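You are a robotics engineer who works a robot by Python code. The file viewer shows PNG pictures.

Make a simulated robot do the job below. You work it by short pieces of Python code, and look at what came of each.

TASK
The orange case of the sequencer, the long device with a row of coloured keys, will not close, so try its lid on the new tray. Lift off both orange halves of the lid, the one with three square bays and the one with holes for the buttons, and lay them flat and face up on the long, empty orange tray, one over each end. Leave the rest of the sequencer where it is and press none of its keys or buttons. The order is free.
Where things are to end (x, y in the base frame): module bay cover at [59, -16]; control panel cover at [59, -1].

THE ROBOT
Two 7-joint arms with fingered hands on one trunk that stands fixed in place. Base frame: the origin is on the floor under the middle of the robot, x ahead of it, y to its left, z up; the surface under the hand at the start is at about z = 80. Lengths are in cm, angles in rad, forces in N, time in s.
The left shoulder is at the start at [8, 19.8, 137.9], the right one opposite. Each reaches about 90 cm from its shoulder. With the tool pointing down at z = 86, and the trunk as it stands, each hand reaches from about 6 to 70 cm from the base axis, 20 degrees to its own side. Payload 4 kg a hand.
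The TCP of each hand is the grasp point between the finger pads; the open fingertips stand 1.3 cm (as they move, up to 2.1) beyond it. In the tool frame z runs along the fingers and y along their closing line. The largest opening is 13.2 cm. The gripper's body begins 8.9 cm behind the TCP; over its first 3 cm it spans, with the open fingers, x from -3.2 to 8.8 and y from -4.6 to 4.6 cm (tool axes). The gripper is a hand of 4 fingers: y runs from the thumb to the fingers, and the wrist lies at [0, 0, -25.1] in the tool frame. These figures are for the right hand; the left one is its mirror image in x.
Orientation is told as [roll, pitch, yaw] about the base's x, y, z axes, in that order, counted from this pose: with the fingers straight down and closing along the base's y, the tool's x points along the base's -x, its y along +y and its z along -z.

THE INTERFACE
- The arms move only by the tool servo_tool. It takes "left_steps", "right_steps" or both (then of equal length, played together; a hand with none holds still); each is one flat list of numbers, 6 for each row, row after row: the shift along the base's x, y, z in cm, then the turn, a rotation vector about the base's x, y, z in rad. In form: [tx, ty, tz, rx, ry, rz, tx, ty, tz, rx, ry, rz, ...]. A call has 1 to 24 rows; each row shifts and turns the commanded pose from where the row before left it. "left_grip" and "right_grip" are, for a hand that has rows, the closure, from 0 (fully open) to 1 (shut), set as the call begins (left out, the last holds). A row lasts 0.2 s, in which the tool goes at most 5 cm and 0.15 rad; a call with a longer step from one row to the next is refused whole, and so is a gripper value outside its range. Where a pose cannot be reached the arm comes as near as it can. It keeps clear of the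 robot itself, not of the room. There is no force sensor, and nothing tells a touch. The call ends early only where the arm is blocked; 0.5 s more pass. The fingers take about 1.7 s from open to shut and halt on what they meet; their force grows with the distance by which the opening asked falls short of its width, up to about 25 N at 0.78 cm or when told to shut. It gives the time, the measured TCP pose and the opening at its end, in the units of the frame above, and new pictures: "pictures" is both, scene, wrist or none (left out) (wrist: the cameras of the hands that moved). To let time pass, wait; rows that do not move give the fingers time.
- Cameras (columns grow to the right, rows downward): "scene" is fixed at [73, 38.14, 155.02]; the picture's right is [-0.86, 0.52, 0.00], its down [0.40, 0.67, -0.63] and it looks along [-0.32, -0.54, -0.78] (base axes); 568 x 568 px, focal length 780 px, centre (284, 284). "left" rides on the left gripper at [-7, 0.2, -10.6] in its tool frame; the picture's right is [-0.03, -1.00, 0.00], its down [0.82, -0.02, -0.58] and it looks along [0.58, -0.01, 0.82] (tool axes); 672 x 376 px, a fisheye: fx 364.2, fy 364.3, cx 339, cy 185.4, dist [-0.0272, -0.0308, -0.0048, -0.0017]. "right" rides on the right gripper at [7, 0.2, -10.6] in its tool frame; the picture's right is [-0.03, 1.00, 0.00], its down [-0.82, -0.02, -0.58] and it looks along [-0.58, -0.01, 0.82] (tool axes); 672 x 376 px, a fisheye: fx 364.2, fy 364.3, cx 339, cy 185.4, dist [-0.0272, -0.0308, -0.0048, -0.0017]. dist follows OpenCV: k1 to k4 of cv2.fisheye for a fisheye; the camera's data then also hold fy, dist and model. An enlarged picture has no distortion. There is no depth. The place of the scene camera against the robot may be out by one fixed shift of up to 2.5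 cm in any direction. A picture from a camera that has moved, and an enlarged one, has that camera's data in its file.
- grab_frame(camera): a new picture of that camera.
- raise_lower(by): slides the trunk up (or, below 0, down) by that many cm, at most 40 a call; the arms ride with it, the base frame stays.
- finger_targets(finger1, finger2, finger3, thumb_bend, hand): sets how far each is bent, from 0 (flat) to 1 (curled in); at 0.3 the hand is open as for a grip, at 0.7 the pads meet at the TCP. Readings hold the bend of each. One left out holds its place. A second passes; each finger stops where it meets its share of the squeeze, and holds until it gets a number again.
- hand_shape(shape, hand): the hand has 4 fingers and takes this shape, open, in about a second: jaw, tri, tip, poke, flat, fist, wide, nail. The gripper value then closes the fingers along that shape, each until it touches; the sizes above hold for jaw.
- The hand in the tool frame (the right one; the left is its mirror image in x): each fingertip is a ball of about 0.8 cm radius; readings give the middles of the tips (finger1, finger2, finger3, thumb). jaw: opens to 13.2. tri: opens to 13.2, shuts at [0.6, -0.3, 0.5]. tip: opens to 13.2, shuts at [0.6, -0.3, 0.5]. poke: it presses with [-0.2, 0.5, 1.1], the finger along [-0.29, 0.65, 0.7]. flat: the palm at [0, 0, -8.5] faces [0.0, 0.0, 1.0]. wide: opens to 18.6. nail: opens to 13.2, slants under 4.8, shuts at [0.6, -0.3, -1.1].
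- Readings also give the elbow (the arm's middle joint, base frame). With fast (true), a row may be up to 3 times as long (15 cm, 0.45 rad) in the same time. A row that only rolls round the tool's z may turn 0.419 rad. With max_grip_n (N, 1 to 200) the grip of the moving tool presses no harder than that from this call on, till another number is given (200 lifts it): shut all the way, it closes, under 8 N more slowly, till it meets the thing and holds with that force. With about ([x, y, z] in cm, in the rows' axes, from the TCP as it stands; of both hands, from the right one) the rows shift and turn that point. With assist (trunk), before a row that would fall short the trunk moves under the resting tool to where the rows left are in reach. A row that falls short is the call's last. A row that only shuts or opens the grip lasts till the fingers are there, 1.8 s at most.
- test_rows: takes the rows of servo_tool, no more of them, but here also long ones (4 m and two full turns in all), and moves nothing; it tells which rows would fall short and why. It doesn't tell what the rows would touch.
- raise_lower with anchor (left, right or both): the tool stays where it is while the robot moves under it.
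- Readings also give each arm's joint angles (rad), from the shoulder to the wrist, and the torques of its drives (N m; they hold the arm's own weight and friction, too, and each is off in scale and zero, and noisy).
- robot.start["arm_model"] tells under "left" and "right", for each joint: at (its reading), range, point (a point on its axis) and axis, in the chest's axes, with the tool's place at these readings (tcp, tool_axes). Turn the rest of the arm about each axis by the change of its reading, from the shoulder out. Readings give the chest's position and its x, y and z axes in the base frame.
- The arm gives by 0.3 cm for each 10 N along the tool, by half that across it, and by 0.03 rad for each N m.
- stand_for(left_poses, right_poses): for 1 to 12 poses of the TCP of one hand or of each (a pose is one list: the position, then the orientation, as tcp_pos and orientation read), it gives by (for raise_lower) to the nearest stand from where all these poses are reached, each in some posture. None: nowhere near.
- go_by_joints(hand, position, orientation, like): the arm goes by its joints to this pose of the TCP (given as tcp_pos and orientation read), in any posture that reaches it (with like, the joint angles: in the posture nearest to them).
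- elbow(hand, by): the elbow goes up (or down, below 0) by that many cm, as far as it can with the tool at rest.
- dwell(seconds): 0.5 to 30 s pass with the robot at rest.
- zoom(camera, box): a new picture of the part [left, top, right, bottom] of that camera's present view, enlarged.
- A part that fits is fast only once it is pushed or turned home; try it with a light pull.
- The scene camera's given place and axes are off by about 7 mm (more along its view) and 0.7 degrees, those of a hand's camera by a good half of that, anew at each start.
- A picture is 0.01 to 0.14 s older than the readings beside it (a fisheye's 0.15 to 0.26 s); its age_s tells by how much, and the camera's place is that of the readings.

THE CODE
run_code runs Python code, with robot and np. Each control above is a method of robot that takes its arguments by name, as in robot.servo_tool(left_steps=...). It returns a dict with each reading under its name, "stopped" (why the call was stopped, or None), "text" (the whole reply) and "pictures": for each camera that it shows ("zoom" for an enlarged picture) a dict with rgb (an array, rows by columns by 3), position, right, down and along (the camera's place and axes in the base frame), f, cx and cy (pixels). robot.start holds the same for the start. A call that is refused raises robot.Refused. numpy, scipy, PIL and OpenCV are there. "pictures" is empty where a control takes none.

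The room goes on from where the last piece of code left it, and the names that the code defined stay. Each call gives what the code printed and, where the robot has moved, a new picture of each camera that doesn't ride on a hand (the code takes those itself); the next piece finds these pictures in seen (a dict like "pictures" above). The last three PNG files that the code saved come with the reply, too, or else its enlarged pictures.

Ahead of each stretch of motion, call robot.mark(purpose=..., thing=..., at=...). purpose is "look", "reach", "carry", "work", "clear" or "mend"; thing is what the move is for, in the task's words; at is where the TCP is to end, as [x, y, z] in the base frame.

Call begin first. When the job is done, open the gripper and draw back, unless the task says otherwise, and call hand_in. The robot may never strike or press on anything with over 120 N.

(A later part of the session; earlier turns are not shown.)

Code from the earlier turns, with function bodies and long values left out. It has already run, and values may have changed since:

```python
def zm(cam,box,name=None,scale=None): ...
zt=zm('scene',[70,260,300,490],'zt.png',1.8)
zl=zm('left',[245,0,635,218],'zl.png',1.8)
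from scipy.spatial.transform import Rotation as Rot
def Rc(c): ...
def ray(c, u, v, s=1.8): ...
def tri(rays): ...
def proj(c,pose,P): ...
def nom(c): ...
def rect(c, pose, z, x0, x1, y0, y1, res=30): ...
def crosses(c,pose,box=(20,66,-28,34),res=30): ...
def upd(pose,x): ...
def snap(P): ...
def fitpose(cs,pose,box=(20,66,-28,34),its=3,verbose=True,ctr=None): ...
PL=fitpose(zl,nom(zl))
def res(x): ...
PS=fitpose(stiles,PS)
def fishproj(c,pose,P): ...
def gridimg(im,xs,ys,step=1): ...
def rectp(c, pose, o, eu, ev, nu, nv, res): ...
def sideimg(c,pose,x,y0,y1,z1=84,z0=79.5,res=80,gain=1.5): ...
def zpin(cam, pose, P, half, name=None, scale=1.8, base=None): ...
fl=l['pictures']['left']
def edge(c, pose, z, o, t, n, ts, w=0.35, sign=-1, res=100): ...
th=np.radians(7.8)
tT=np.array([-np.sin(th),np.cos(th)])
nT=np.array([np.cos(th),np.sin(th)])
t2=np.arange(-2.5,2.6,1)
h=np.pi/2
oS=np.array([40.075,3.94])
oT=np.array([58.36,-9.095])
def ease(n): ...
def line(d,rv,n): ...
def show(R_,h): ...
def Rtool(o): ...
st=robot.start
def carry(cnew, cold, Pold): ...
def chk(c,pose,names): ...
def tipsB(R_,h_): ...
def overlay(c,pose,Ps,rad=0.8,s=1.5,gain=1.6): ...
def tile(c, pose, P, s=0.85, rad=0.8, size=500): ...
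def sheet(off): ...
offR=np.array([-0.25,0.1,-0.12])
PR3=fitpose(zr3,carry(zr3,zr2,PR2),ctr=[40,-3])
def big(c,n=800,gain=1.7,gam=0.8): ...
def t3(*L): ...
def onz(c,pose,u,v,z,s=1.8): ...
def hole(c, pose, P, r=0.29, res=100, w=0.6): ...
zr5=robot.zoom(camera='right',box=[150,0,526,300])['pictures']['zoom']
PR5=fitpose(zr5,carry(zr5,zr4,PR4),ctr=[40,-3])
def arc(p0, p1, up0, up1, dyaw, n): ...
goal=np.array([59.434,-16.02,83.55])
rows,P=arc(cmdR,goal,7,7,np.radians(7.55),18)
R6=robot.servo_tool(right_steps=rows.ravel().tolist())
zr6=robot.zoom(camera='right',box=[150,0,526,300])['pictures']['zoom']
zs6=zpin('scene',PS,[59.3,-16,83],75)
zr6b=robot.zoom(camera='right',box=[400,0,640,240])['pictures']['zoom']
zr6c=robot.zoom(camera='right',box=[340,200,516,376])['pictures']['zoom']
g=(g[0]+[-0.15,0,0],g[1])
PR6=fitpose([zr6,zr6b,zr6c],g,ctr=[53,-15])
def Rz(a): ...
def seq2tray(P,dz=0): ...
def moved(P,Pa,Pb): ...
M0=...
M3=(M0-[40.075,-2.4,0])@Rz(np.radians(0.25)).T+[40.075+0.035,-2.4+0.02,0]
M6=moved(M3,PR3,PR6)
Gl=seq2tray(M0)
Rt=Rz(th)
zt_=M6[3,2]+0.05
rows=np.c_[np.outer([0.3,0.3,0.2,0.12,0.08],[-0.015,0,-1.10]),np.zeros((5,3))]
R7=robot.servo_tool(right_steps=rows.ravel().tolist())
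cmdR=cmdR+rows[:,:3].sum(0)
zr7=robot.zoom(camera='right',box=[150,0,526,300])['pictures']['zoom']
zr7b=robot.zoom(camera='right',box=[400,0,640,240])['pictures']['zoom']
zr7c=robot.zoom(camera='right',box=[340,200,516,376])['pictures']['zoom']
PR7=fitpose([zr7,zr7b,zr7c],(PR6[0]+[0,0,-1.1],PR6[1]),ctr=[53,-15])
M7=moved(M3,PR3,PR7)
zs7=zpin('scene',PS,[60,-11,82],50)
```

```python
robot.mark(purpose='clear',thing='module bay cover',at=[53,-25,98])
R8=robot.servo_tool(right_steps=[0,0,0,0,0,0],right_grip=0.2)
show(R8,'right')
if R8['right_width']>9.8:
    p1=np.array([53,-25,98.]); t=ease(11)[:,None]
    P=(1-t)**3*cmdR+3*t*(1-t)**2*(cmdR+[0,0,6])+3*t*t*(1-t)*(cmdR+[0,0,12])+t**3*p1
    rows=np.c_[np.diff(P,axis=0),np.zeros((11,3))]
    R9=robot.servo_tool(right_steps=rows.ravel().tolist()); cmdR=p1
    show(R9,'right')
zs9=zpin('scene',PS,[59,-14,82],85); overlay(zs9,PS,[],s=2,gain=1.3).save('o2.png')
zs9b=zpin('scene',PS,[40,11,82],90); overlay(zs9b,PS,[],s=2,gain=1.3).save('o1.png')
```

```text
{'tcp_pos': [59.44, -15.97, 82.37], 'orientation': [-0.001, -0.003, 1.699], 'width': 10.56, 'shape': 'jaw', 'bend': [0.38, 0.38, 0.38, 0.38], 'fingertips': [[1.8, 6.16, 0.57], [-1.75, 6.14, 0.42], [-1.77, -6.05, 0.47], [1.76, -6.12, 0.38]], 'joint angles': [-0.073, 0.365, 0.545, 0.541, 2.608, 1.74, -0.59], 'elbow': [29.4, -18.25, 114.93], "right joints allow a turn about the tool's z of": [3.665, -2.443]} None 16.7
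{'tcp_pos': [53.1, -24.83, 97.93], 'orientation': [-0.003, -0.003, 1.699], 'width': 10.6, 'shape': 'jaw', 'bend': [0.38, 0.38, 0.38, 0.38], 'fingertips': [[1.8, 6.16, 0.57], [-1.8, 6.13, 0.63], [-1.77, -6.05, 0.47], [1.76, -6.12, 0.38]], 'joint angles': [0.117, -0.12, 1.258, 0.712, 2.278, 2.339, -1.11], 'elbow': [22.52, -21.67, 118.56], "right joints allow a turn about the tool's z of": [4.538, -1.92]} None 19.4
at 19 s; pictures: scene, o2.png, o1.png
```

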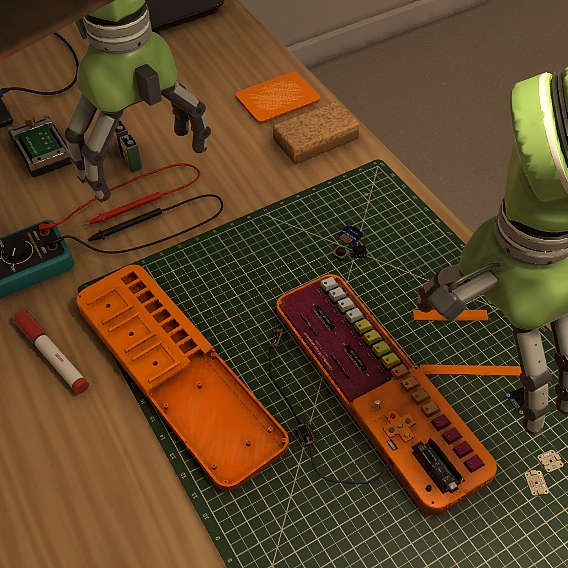

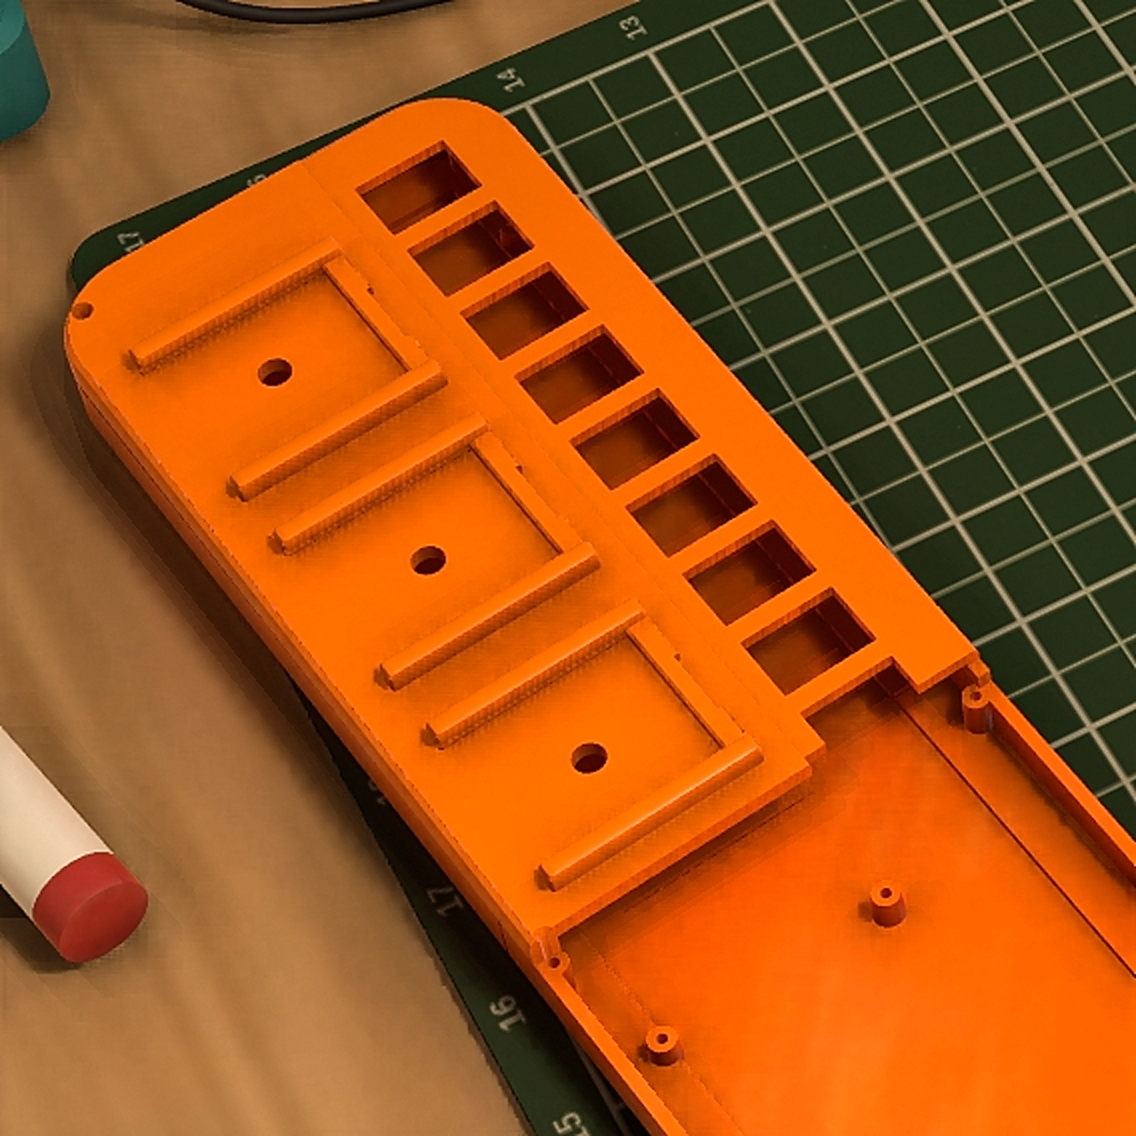

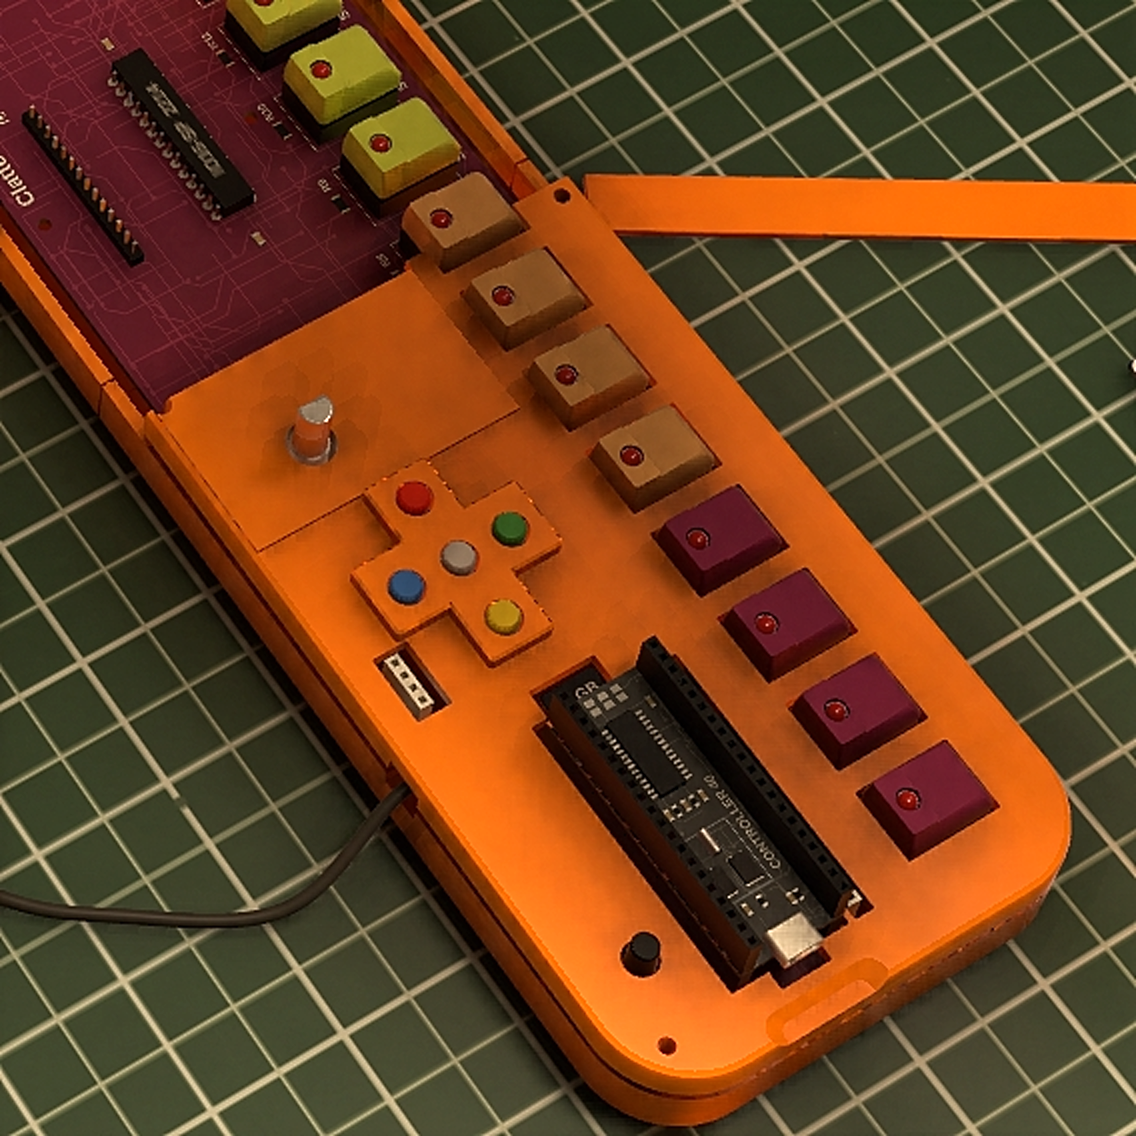

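```python
zl9=robot.zoom(camera='left',box=[245,0,475,130])['pictures']['zoom']
a=gridimg(*rect(zl9,PL,82.35,34.5,45.5,3,21,70))
a.save('top.png')
ts=np.arange(2,14.1,2)
print('far  L',edge(zl9,PL,82.35,[44.575,3.94],[0,1],[1,0],ts))
print('near L',edge(zl9,PL,82.35,[35.575,3.94],[0,1],[-1,0],ts))
print('near S',edge(zs9b,PS,82.35,[35.575,3.94],[0,1],[-1,0],ts))
print('+end L',edge(zl9,PL,82.35,[40.075,3.94+15.53],[1,0],[0,1],t2))
zt9=zm('scene',[70,260,300,490])
tt=np.arange(2,13.1,2)
print('tray near S',edge(zt9,PS,81.55,oT-4.5*nT,tT,-nT,tt,w=0.2),edge(zt,PS,81.55,oT-4.5*nT,tT,-nT,tt,w=0.2))
print('tray far  S',edge(zt9,PS,81.55,oT+4.5*nT,tT,nT,tt,w=0.2),edge(zt,PS,81.55,oT+4.5*nT,tT,nT,tt,w=0.2))
print('tray +end S',edge(zt9,PS,81.55,oT+15.55*tT,nT,tT,t2,w=0.2),edge(zt,PS,81.55,oT+15.55*tT,nT,tT,t2,w=0.2))
for i in range(3):
    P=Gl[i]+[0,0,-0.15]; hS=hole(zs9,PS,P); print('bay hole err',(np.r_[hS[:2],P[2]]-P)@Rt)
zu=zpin('left',PL,[41,16,82.5],40,base=fl); overlay(zu,PL,[],s=1.6,gain=1.8).save('o1.png')
```

```text
far  L [-0.305 -0.305 -0.305 -0.305 -0.305 -0.305 -0.305]
near L [-0.025 -0.035 -0.035 -0.045 -0.055 -0.065 -0.075]
near S [ 0.025  0.035  0.025  0.015  0.015  0.005 -0.005]
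+end L [0.025 0.025 0.015 0.005 0.005 0.005]
None {'position': array([ 73.  ,  38.14, 155.02]), 'right': array([-0.855,  0.518,  0.   ]), 'down': array([ 0.404,  0.666, -0.627]), 'along': array([-0.325, -0.536, -0.779]), 'f': np.float64(1927.0), 'cx': np.float64(528.5), 'cy': np.float64(59.3), 'age_s': np.float64(0.024), 'rgb': (568, 568, 3)}
tray near S [0.035 0.035 0.035 0.025 0.035 0.035] [0.035 0.035 0.035 0.025 0.035 0.035]
tray far  S [0.035 0.035 0.035 0.035 0.035 0.035] [0.035 0.035 0.035 0.035 0.035 0.035]
tray +end S [0.015 0.015 0.015 0.015 0.015 0.015] [0.015 0.015 0.015 0.015 0.015 0.015]
bay hole err [ 0.026 -0.034  0.   ]
bay hole err [ 0.017 -0.023  0.   ]
bay hole err [ 0.034 -0.045  0.   ]
at 19 s; pictures: top.png, o1.png
```

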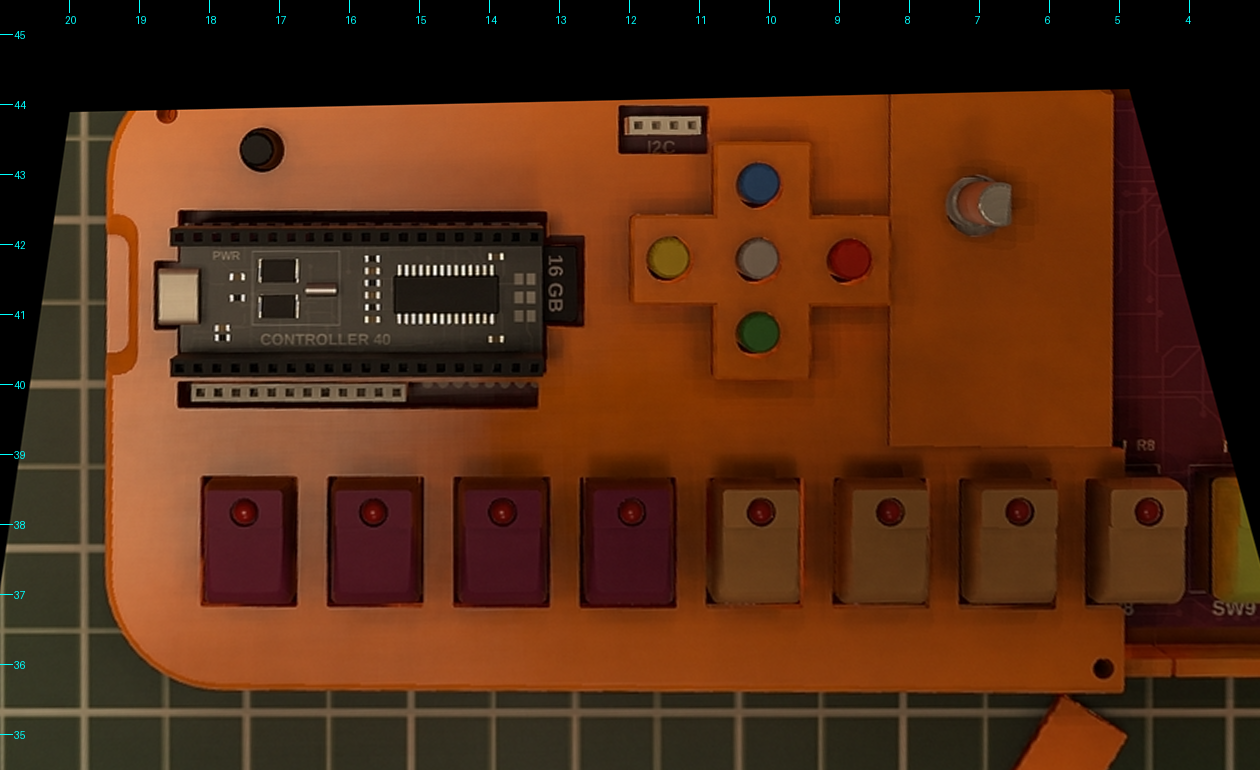

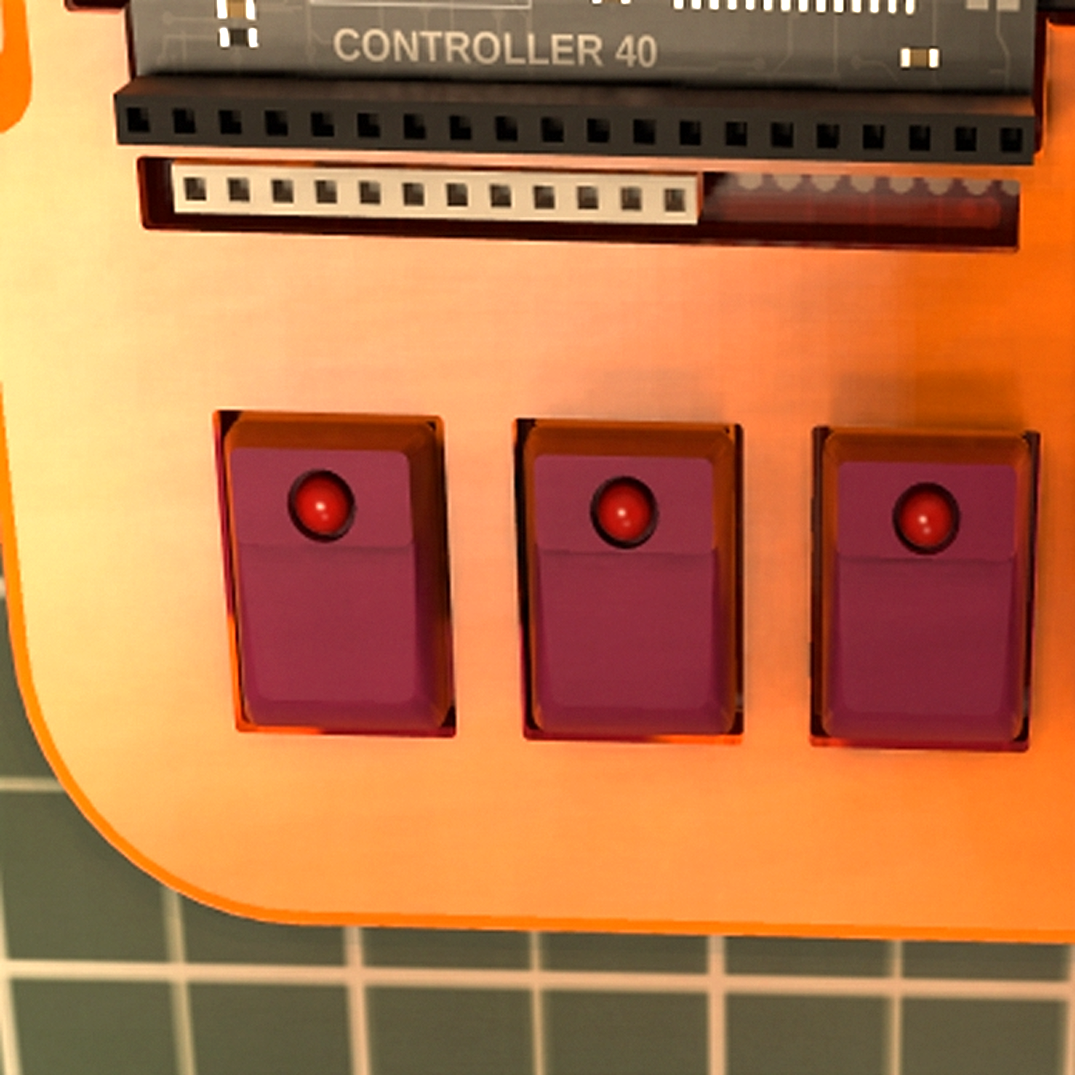

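```python
robot.mark(purpose='reach',thing='control panel cover',at=[40.3,12.6,82.7])
cmdL=np.array([40.27,12.6,87.5])
rows=line(cmdL-np.array(st['left_tcp_pos']),[0,0,h-0.001],14)
L1=robot.servo_tool(left_steps=rows.ravel().tolist(),left_grip=0.2)
show(L1,'left')
g1=robot.grab_frame(camera='left')['pictures']['left']
yl1=robot.zoom(camera='left',box=[150,0,526,300])['pictures']['zoom']
gs=carry(yl1,zl,PL); gs=(gs[0]+[-0.25,0.1,0],gs[1])
PL1=fitpose(yl1,gs,ctr=[40,12])
U1=tipsB(L1,'left'); print(U1)
overlay(yl1,PL1,U1+offR).save('o1.png')
ys1=zpin('scene',PS,[40,12.6,87],85)
overlay(ys1,PS,U1+offR,s=2).save('o2.png')
```

```text
{'tcp_pos': [40.32, 12.63, 87.57], 'orientation': [0.002, -0.001, 1.565], 'width': 10.38, 'shape': 'jaw', 'bend': [0.38, 0.38, 0.38, 0.39], 'fingertips': [[-1.82, 6.01, 0.42], [1.8, 6.01, 0.52], [1.81, -5.94, 0.52], [-1.72, -6.02, 0.52]], 'joint angles': [-0.22, -0.333, 0.607, 1.571, 2.272, 2.34, -0.653], 'elbow': [10.6, 19.2, 107.87], "left joints allow a turn about the tool's z of": [2.443, -3.665]} None 23.3
 n 253 of 334 rms 0.009 dpos [-0.53   0.264  0.132] drot(deg) [ 0.388 -0.168 -0.258]
[[34.32  14.485 87.164]
 [34.299 10.865 87.06 ]
 [46.248 10.786 87.036]
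 [46.349 14.316 87.04 ]]
at 23 s; pictures: scene, o1.png, o2.png
```

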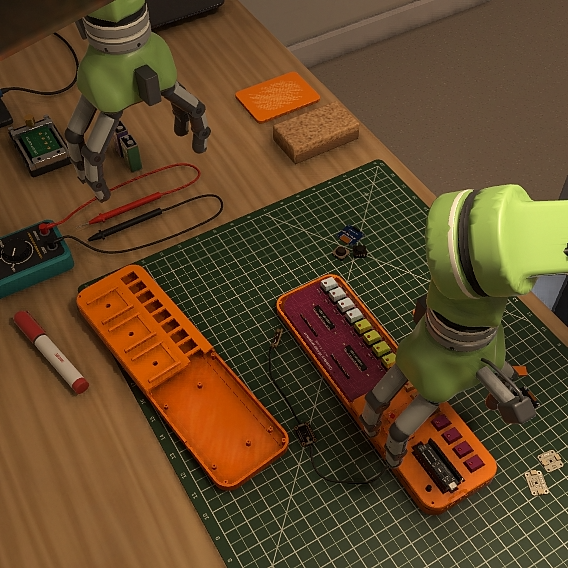

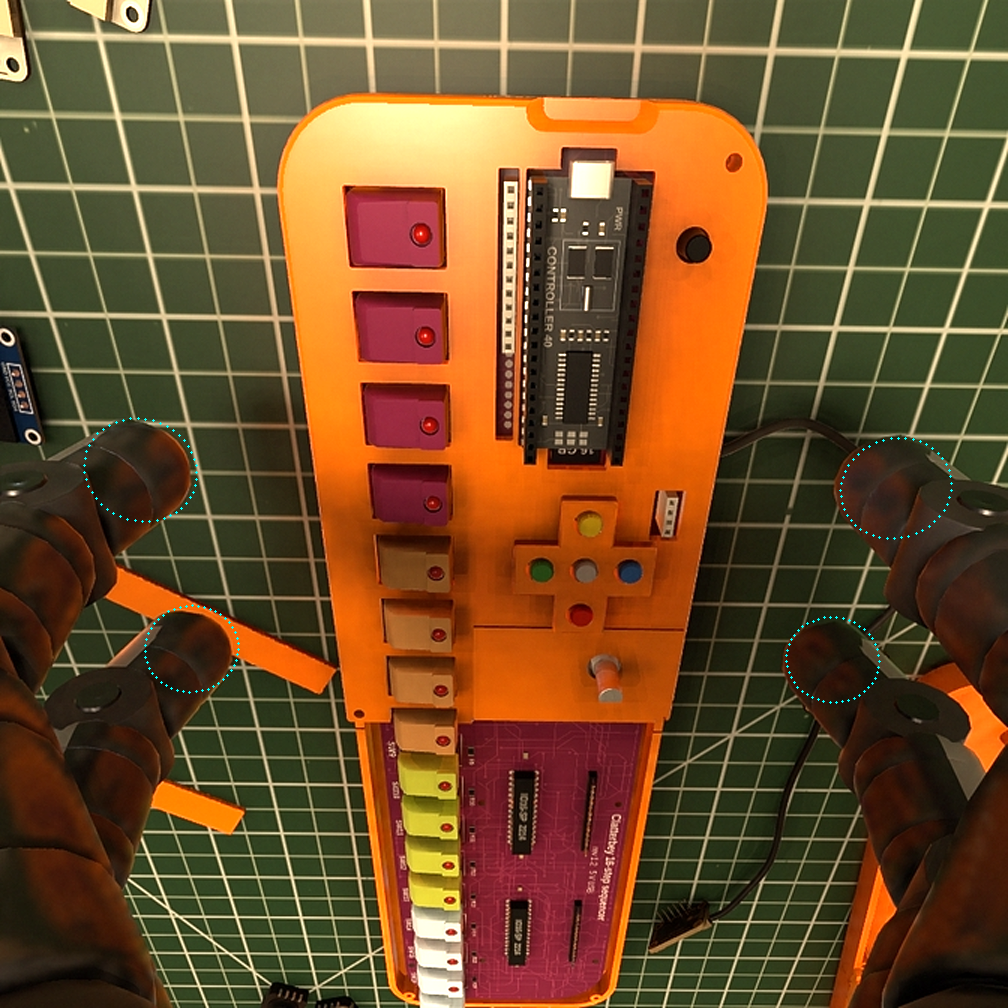

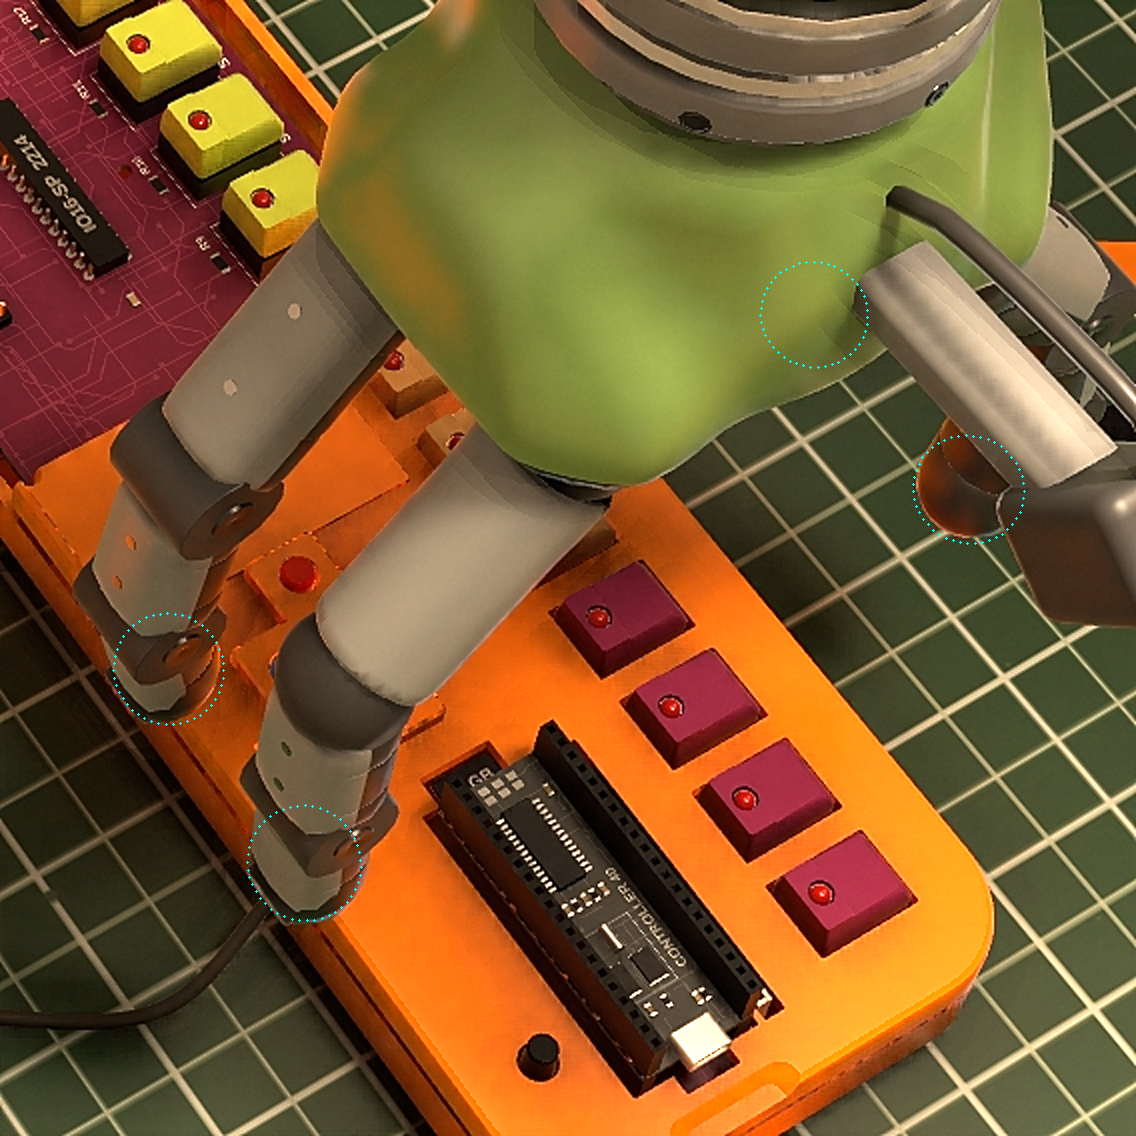

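```python
f9=robot.grab_frame(camera='right')['pictures']['right']
zr9=robot.zoom(camera='right',box=[200,0,576,376])['pictures']['zoom']
gs=carry(zr9,zr7,PR7); gs=(gs[0]+[-0.15,0.05,0],gs[1])
PR9=fitpose(zr9,gs,ctr=[48,-18])
overlay(zr9,PR9,U1+offR,gain=1.3).save('o1.png')
views=[('scene',PS,None,0,14),('scene',PS,None,3,14),('right',PR9,f9,1,10),('right',PR9,f9,2,10),('left',PL1,g1,0,45),('left',PL1,g1,1,45),('left',PL1,g1,2,45),('left',PL1,g1,3,45)]
T1=U1
zz=[zpin(cam,p,T1[i]+offR,hh,base=b_) for cam,p,b_,i,hh in views]
tl=sheet(offR)
for t in tl: print(np.array(t[1]).round(2).tolist())
```

```text
n 759 of 1513 rms 0.0192 dpos [-0.081  0.049  0.347] drot(deg) [ 0.166  0.154 -0.232]
[[-0.46, -0.29, -0.84], [-0.53, 0.85, 0.0], [0.71, 0.44, -0.54]]
[[-0.33, -0.31, -0.89], [-0.68, 0.74, 0.0], [0.66, 0.6, -0.45]]
[[-0.38, 0.83, -0.42], [0.91, 0.42, -0.0], [0.17, -0.38, -0.91]]
[[-0.16, 0.88, -0.45], [0.98, 0.18, -0.0], [0.08, -0.44, -0.89]]
[[-0.42, -0.38, -0.83], [-0.68, 0.74, 0.0], [0.61, 0.56, -0.56]]
[[-0.37, -0.57, -0.73], [-0.84, 0.54, 0.0], [0.4, 0.62, -0.68]]
[[0.4, -0.57, -0.72], [-0.82, -0.58, 0.0], [-0.42, 0.59, -0.69]]
[[0.45, -0.38, -0.81], [-0.64, -0.76, 0.0], [-0.62, 0.52, -0.59]]
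at 23 s; pictures: o1.png, tips.png
```

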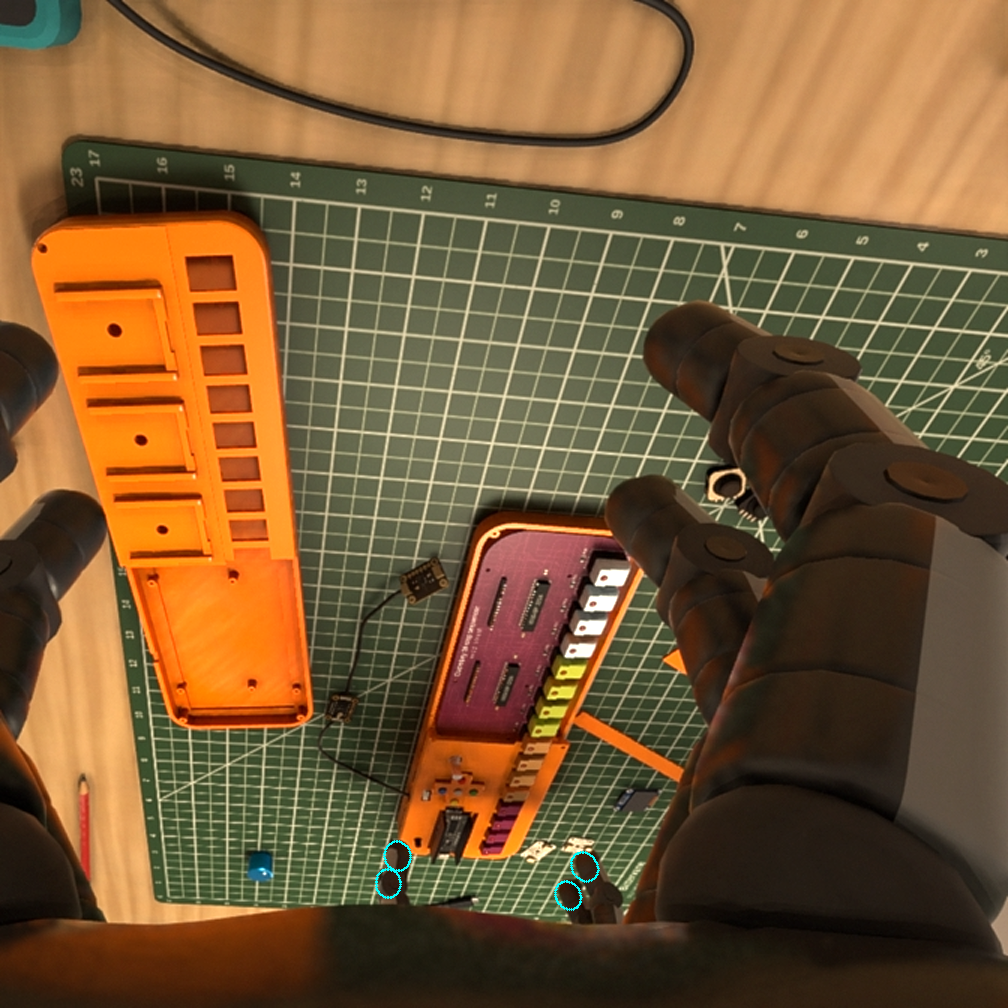

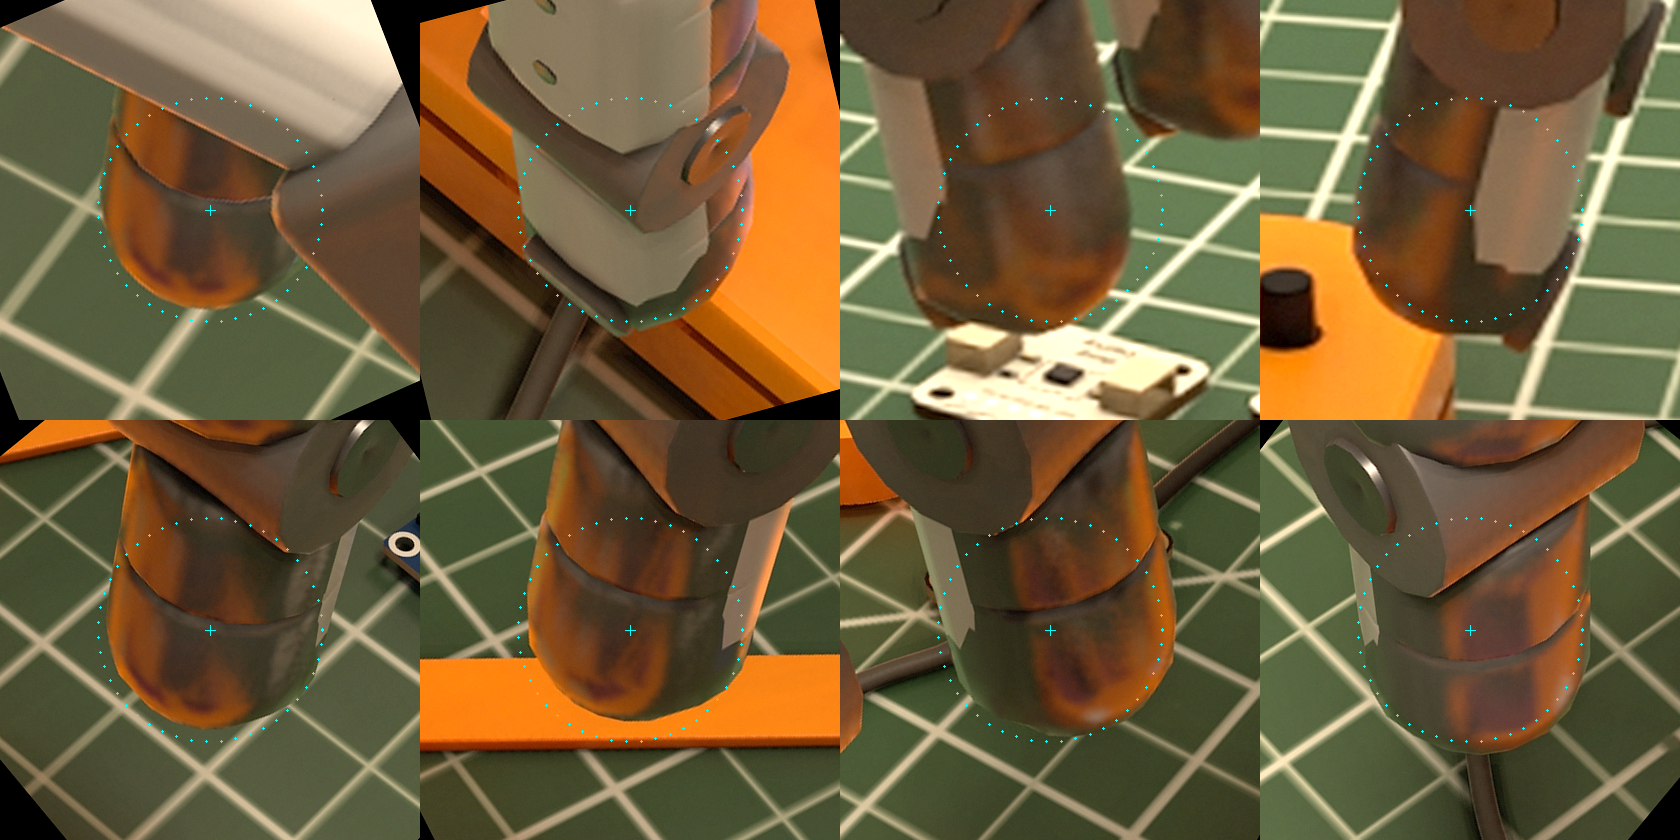

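```python
offL=np.array([-0.33,-0.02,-0.12])
d=np.array([0.09,0.05,-4.87]); rows=line(d,[0,0,0],6)
L2=robot.servo_tool(left_steps=rows.ravel().tolist()); cmdL=cmdL+d
show(L2,'left')
yl2=robot.zoom(camera='left',box=[150,0,526,300])['pictures']['zoom']
PL2=fitpose(yl2,(PL1[0]+d,PL1[1]),ctr=[40,12]); print(PL2[0]-PL1[0])
U2=moved(U1+offL,PL1,PL2); print(U2)
overlay(yl2,PL2,U2,gain=1.2).save('o1.png')
ys2=zpin('scene',PS,[41,12.6,83],85)
overlay(ys2,PS,U2,s=2).save('o2.png')
```

```text
{'tcp_pos': [40.37, 12.59, 82.7], 'orientation': [0.002, -0.003, 1.565], 'width': 10.38, 'shape': 'jaw', 'bend': [0.38, 0.38, 0.38, 0.39], 'fingertips': [[-1.82, 6.01, 0.42], [1.8, 6.01, 0.52], [1.81, -5.94, 0.52], [-1.72, -6.02, 0.52]], 'joint angles': [-0.218, -0.274, 0.468, 1.543, 2.389, 2.159, -0.539], 'elbow': [10.0, 19.14, 106.48], "left joints allow a turn about the tool's z of": [2.443, -3.491]} None 24.9
 n 77 of 113 rms 0.0092 dpos [-0.451  0.266  0.127] drot(deg) [ 0.405 -0.01  -0.191]
[ 0.049  0.052 -4.795]
[[34.02  14.524 82.255]
 [33.996 10.905 82.151]
 [45.945 10.816 82.11 ]
 [46.049 14.346 82.114]]
at 25 s; pictures: scene, o1.png, o2.png
```

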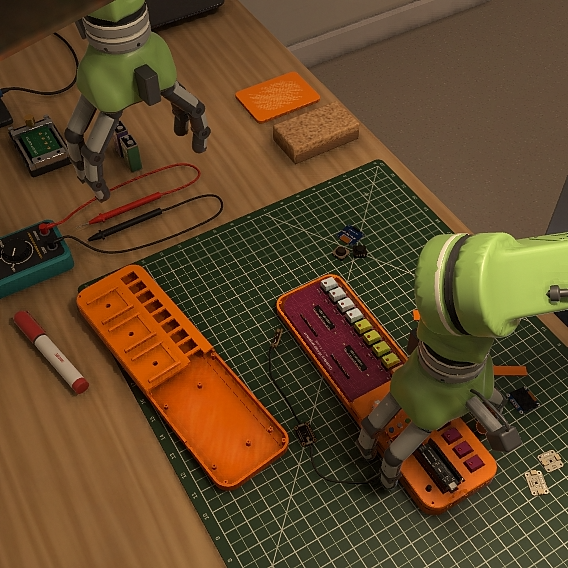

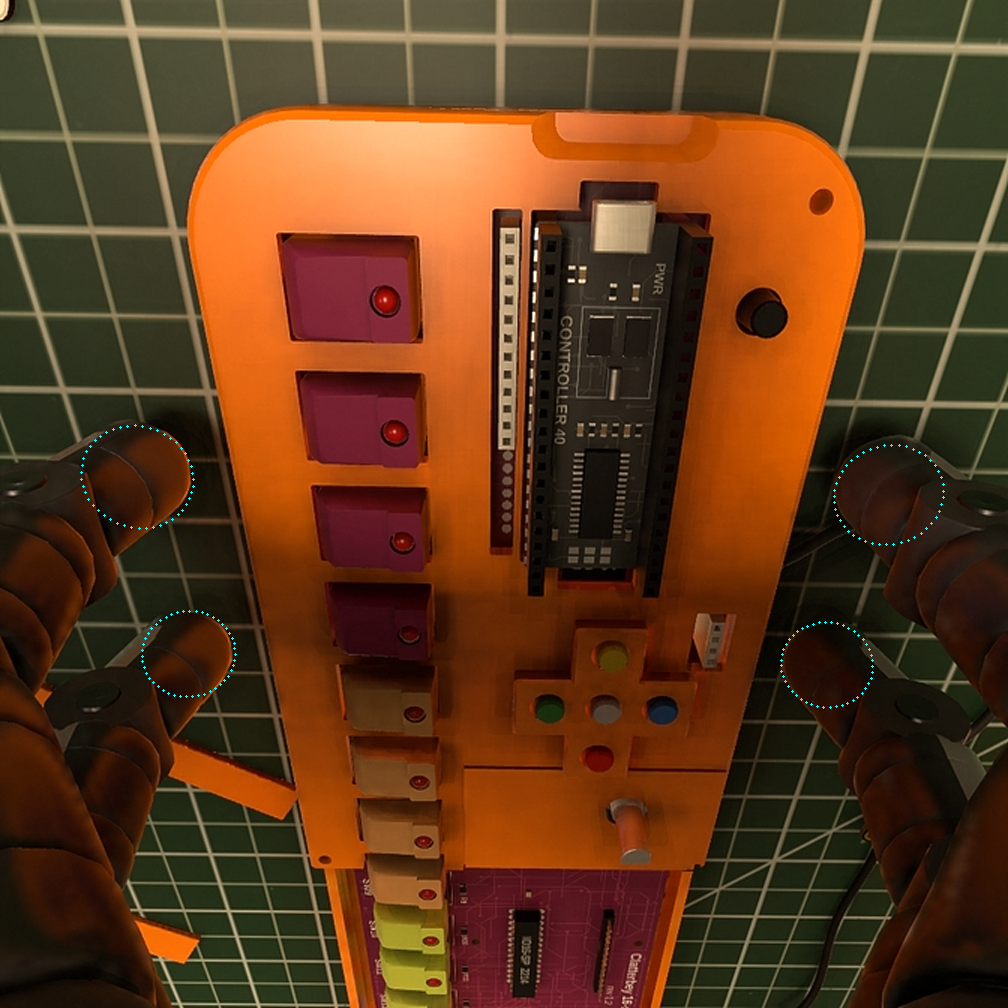

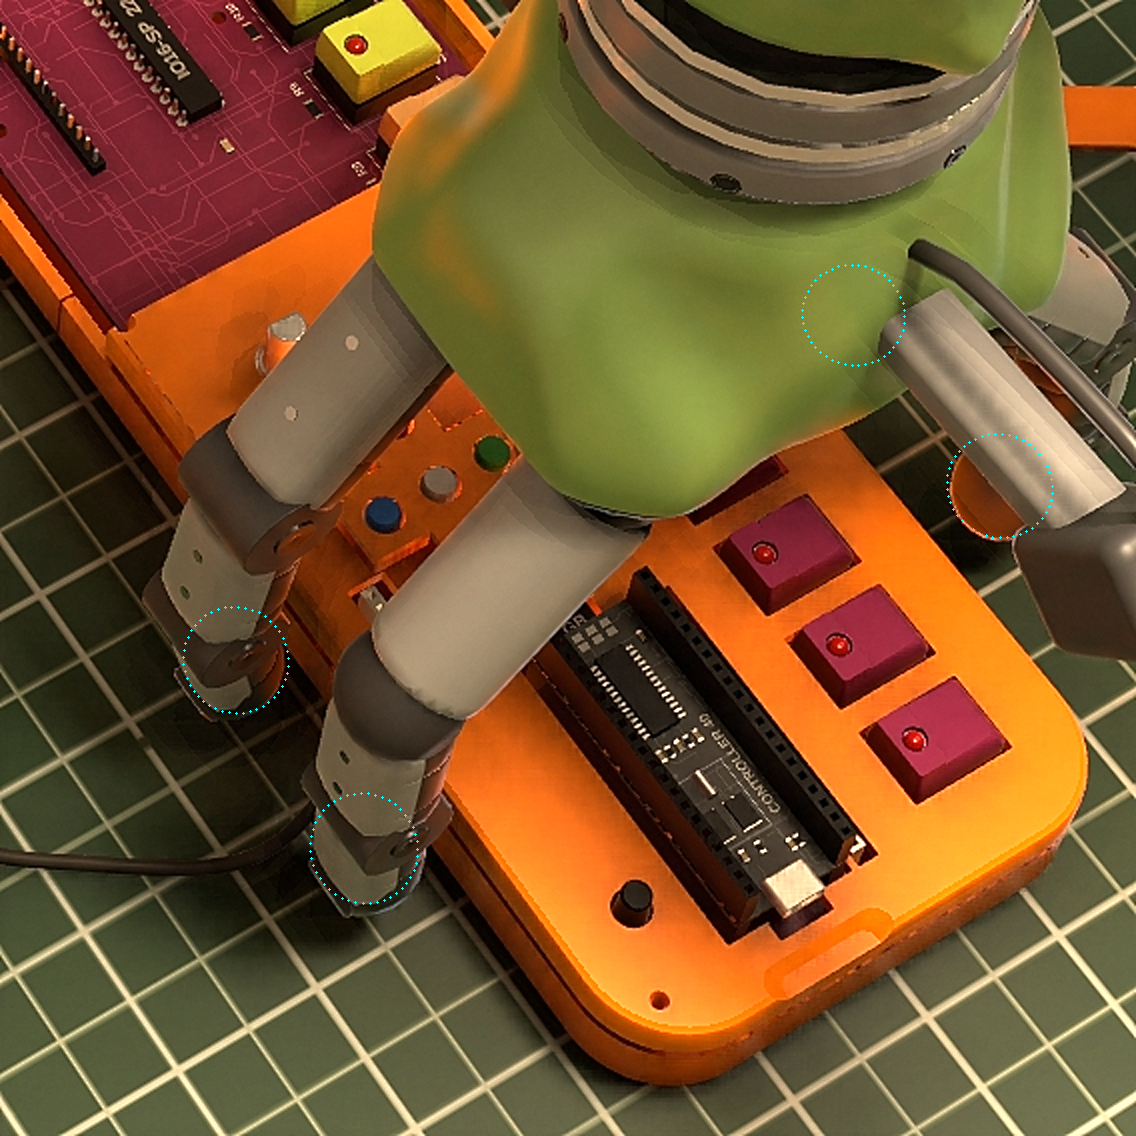

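```python
d=np.array([0.05,0,-0.08])
L3=robot.servo_tool(left_steps=list(d)+[0,0,0]+[0]*6*4,left_grip=1.0,max_grip_n=10); cmdL=cmdL+d
show(L3,'left')
yl3=robot.zoom(camera='left',box=[150,0,526,300])['pictures']['zoom']
PL3=fitpose(yl3,PL2,ctr=[40,12]); print(PL3[0]-PL2[0])
overlay(yl3,PL3,[],gain=1.2).save('o1.png')
ys3=zpin('scene',PS,[41,12.6,83],85)
overlay(ys3,PS,[],s=2).save('o2.png')
ts=np.array([2,3,4,5,9,12,13,14])
for nm,c,p in (('1',yl1,PL1),('2',yl2,PL2),('3',yl3,PL3)):
    print(nm,'far ',edge(c,p,82.3,[44.575,3.94],[0,1],[1,0],ts,w=0.25))
    print(nm,'near',edge(c,p,82.3,[35.575,3.94],[0,1],[-1,0],ts,w=0.25))
    print(nm,'+end',edge(c,p,82.3,[40.075,3.94+15.53],[1,0],[0,1],t2,w=0.25))
```

```text
{'tcp_pos': [40.37, 12.62, 82.63], 'orientation': [0.002, -0.003, 1.565], 'width': 8.51, 'shape': 'jaw', 'bend': [0.45, 0.45, 0.44, 0.44], 'fingertips': [[-1.76, 5.01, 0.53], [1.84, 4.99, 0.49], [1.82, -5.16, 0.46], [-1.82, -5.08, 0.52]], 'joint angles': [-0.218, -0.271, 0.466, 1.539, 2.391, 2.155, -0.536], 'elbow': [10.36, 19.02, 106.49], "left joints allow a turn about the tool's z of": [2.443, -3.491]} None 27.1
 n 66 of 102 rms 0.0097 dpos [-0.313  0.41   0.099] drot(deg) [ 0.408 -0.174 -0.233]
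[ 0.068 -0.006 -0.098]
1 far  [-0.025 -0.015 -0.015 -0.015 -0.005  0.005  0.005 -0.005]
1 near [0.065 0.065 0.065 0.065 0.045 0.035 0.025 0.015]
1 +end [ 0.015  0.005 -0.005  0.035  0.025  0.045]
2 far  [-0.035 -0.035 -0.025 -0.025 -0.015 -0.005 -0.005 -0.015]
2 near [0.055 0.055 0.055 0.045 0.035 0.025 0.025 0.015]
2 +end [-0.005 -0.005 -0.015  0.035  0.025  0.045]
3 far  [-0.005  0.005  0.015  0.015  0.045  0.065  0.075  0.075]
3 near [ 0.025  0.025  0.015  0.015 -0.015 -0.045 -0.055 -0.065]
3 +end [ 0.005 -0.005 -0.015  0.045  0.045  0.045]
at 27 s; pictures: scene, o1.png, o2.png
```

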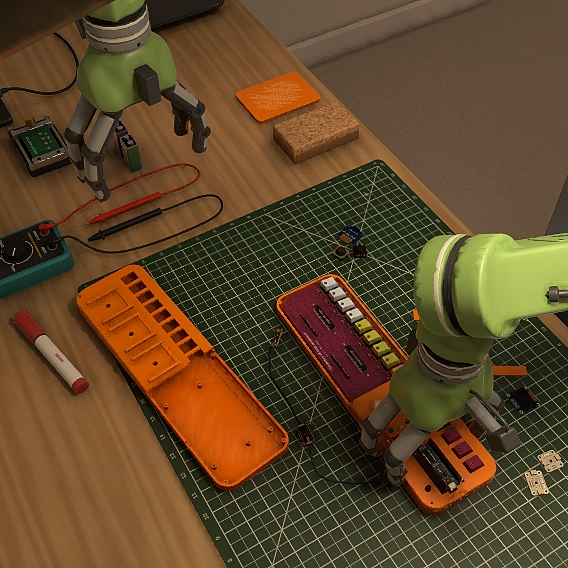

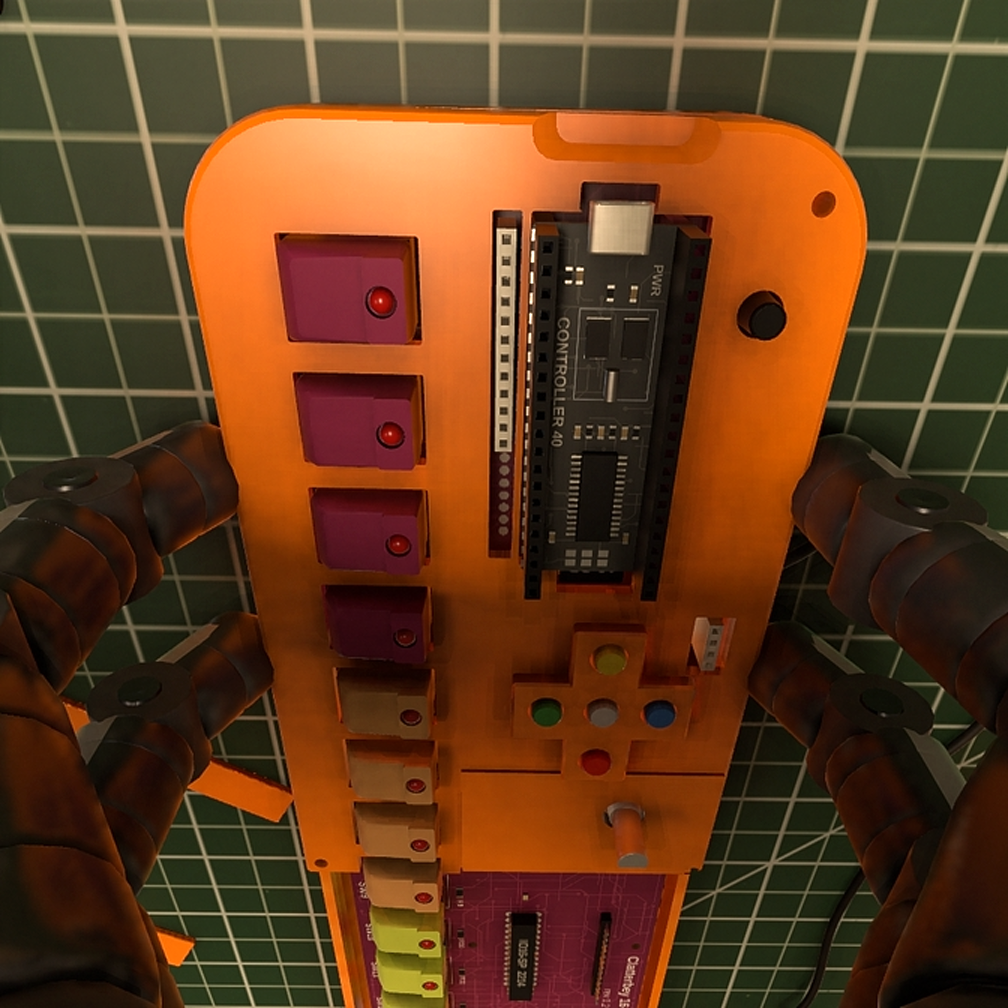

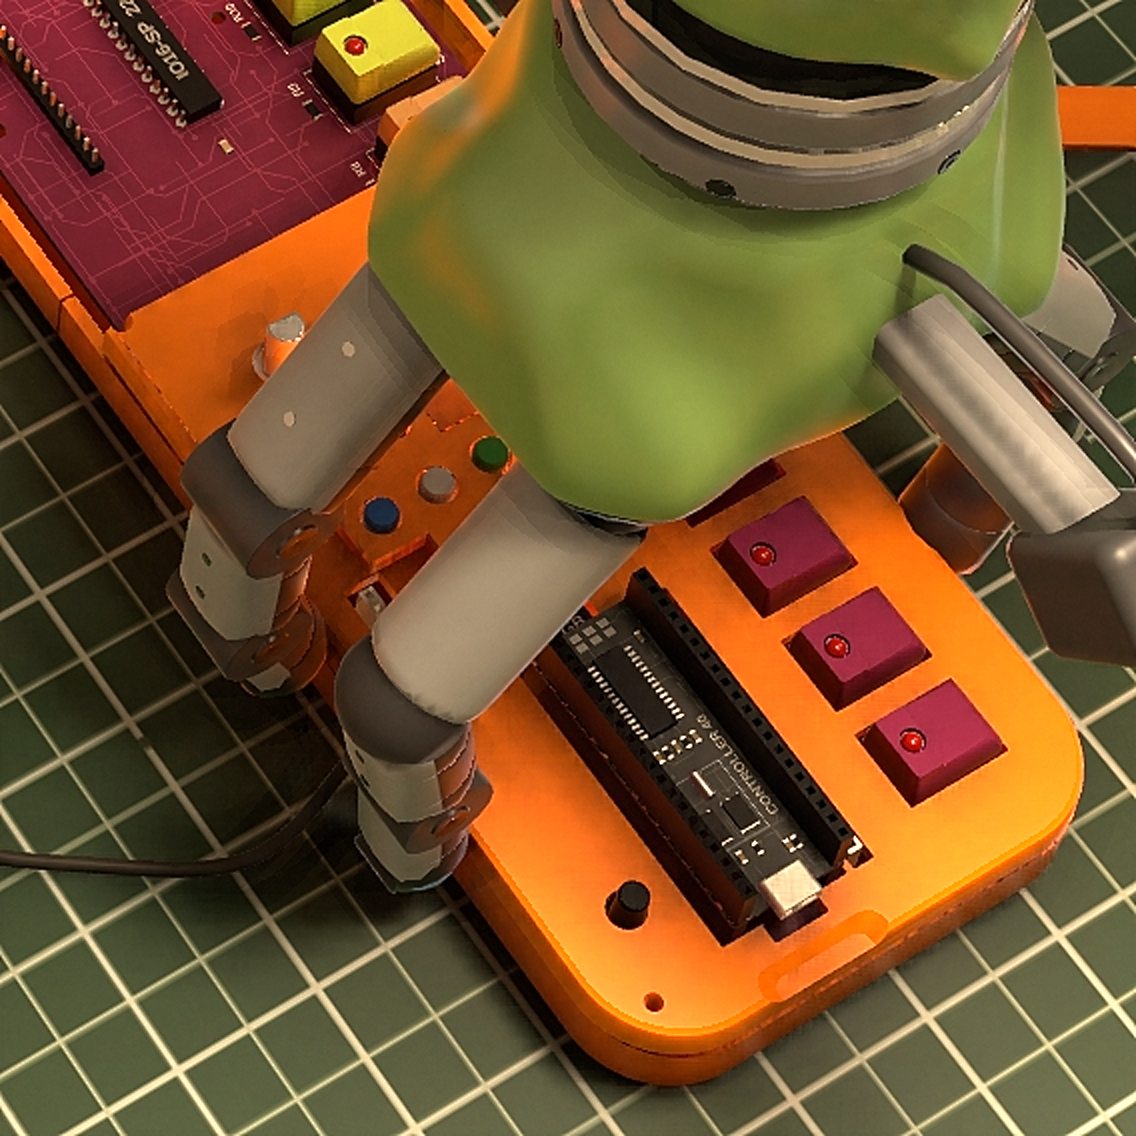

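```python
robot.mark(purpose='carry',thing='control panel cover',at=[57.5,-0.6,82.5])
rr=np.array([[-0.03,0,0.15],[-0.02,0,0.25],[0,0,0.3],[0,0,0.3]])
L4=robot.servo_tool(left_steps=np.c_[rr,np.zeros((4,3))].ravel().tolist()); cmdL=cmdL+rr.sum(0)
show(L4,'left')
yl4=robot.zoom(camera='left',box=[150,0,526,300])['pictures']['zoom']
overlay(yl4,PL3,[],gain=1.2).save('o1.png')
ys4=zpin('scene',PS,[41,12.6,83],85)
overlay(ys4,PS,[],s=2).save('o2.png')
```

```text
{'tcp_pos': [40.33, 12.6, 83.58], 'orientation': [0.002, -0.003, 1.565], 'width': 8.5, 'shape': 'jaw', 'bend': [0.45, 0.45, 0.44, 0.44], 'fingertips': [[-1.76, 5.01, 0.53], [1.84, 4.99, 0.49], [1.82, -5.16, 0.46], [-1.82, -5.08, 0.52]], 'joint angles': [-0.216, -0.286, 0.492, 1.557, 2.365, 2.197, -0.564], 'elbow': [10.15, 19.16, 106.5], "left joints allow a turn about the tool's z of": [2.443, -3.491]} None 28.3
at 28 s; pictures: scene, o1.png, o2.png
```

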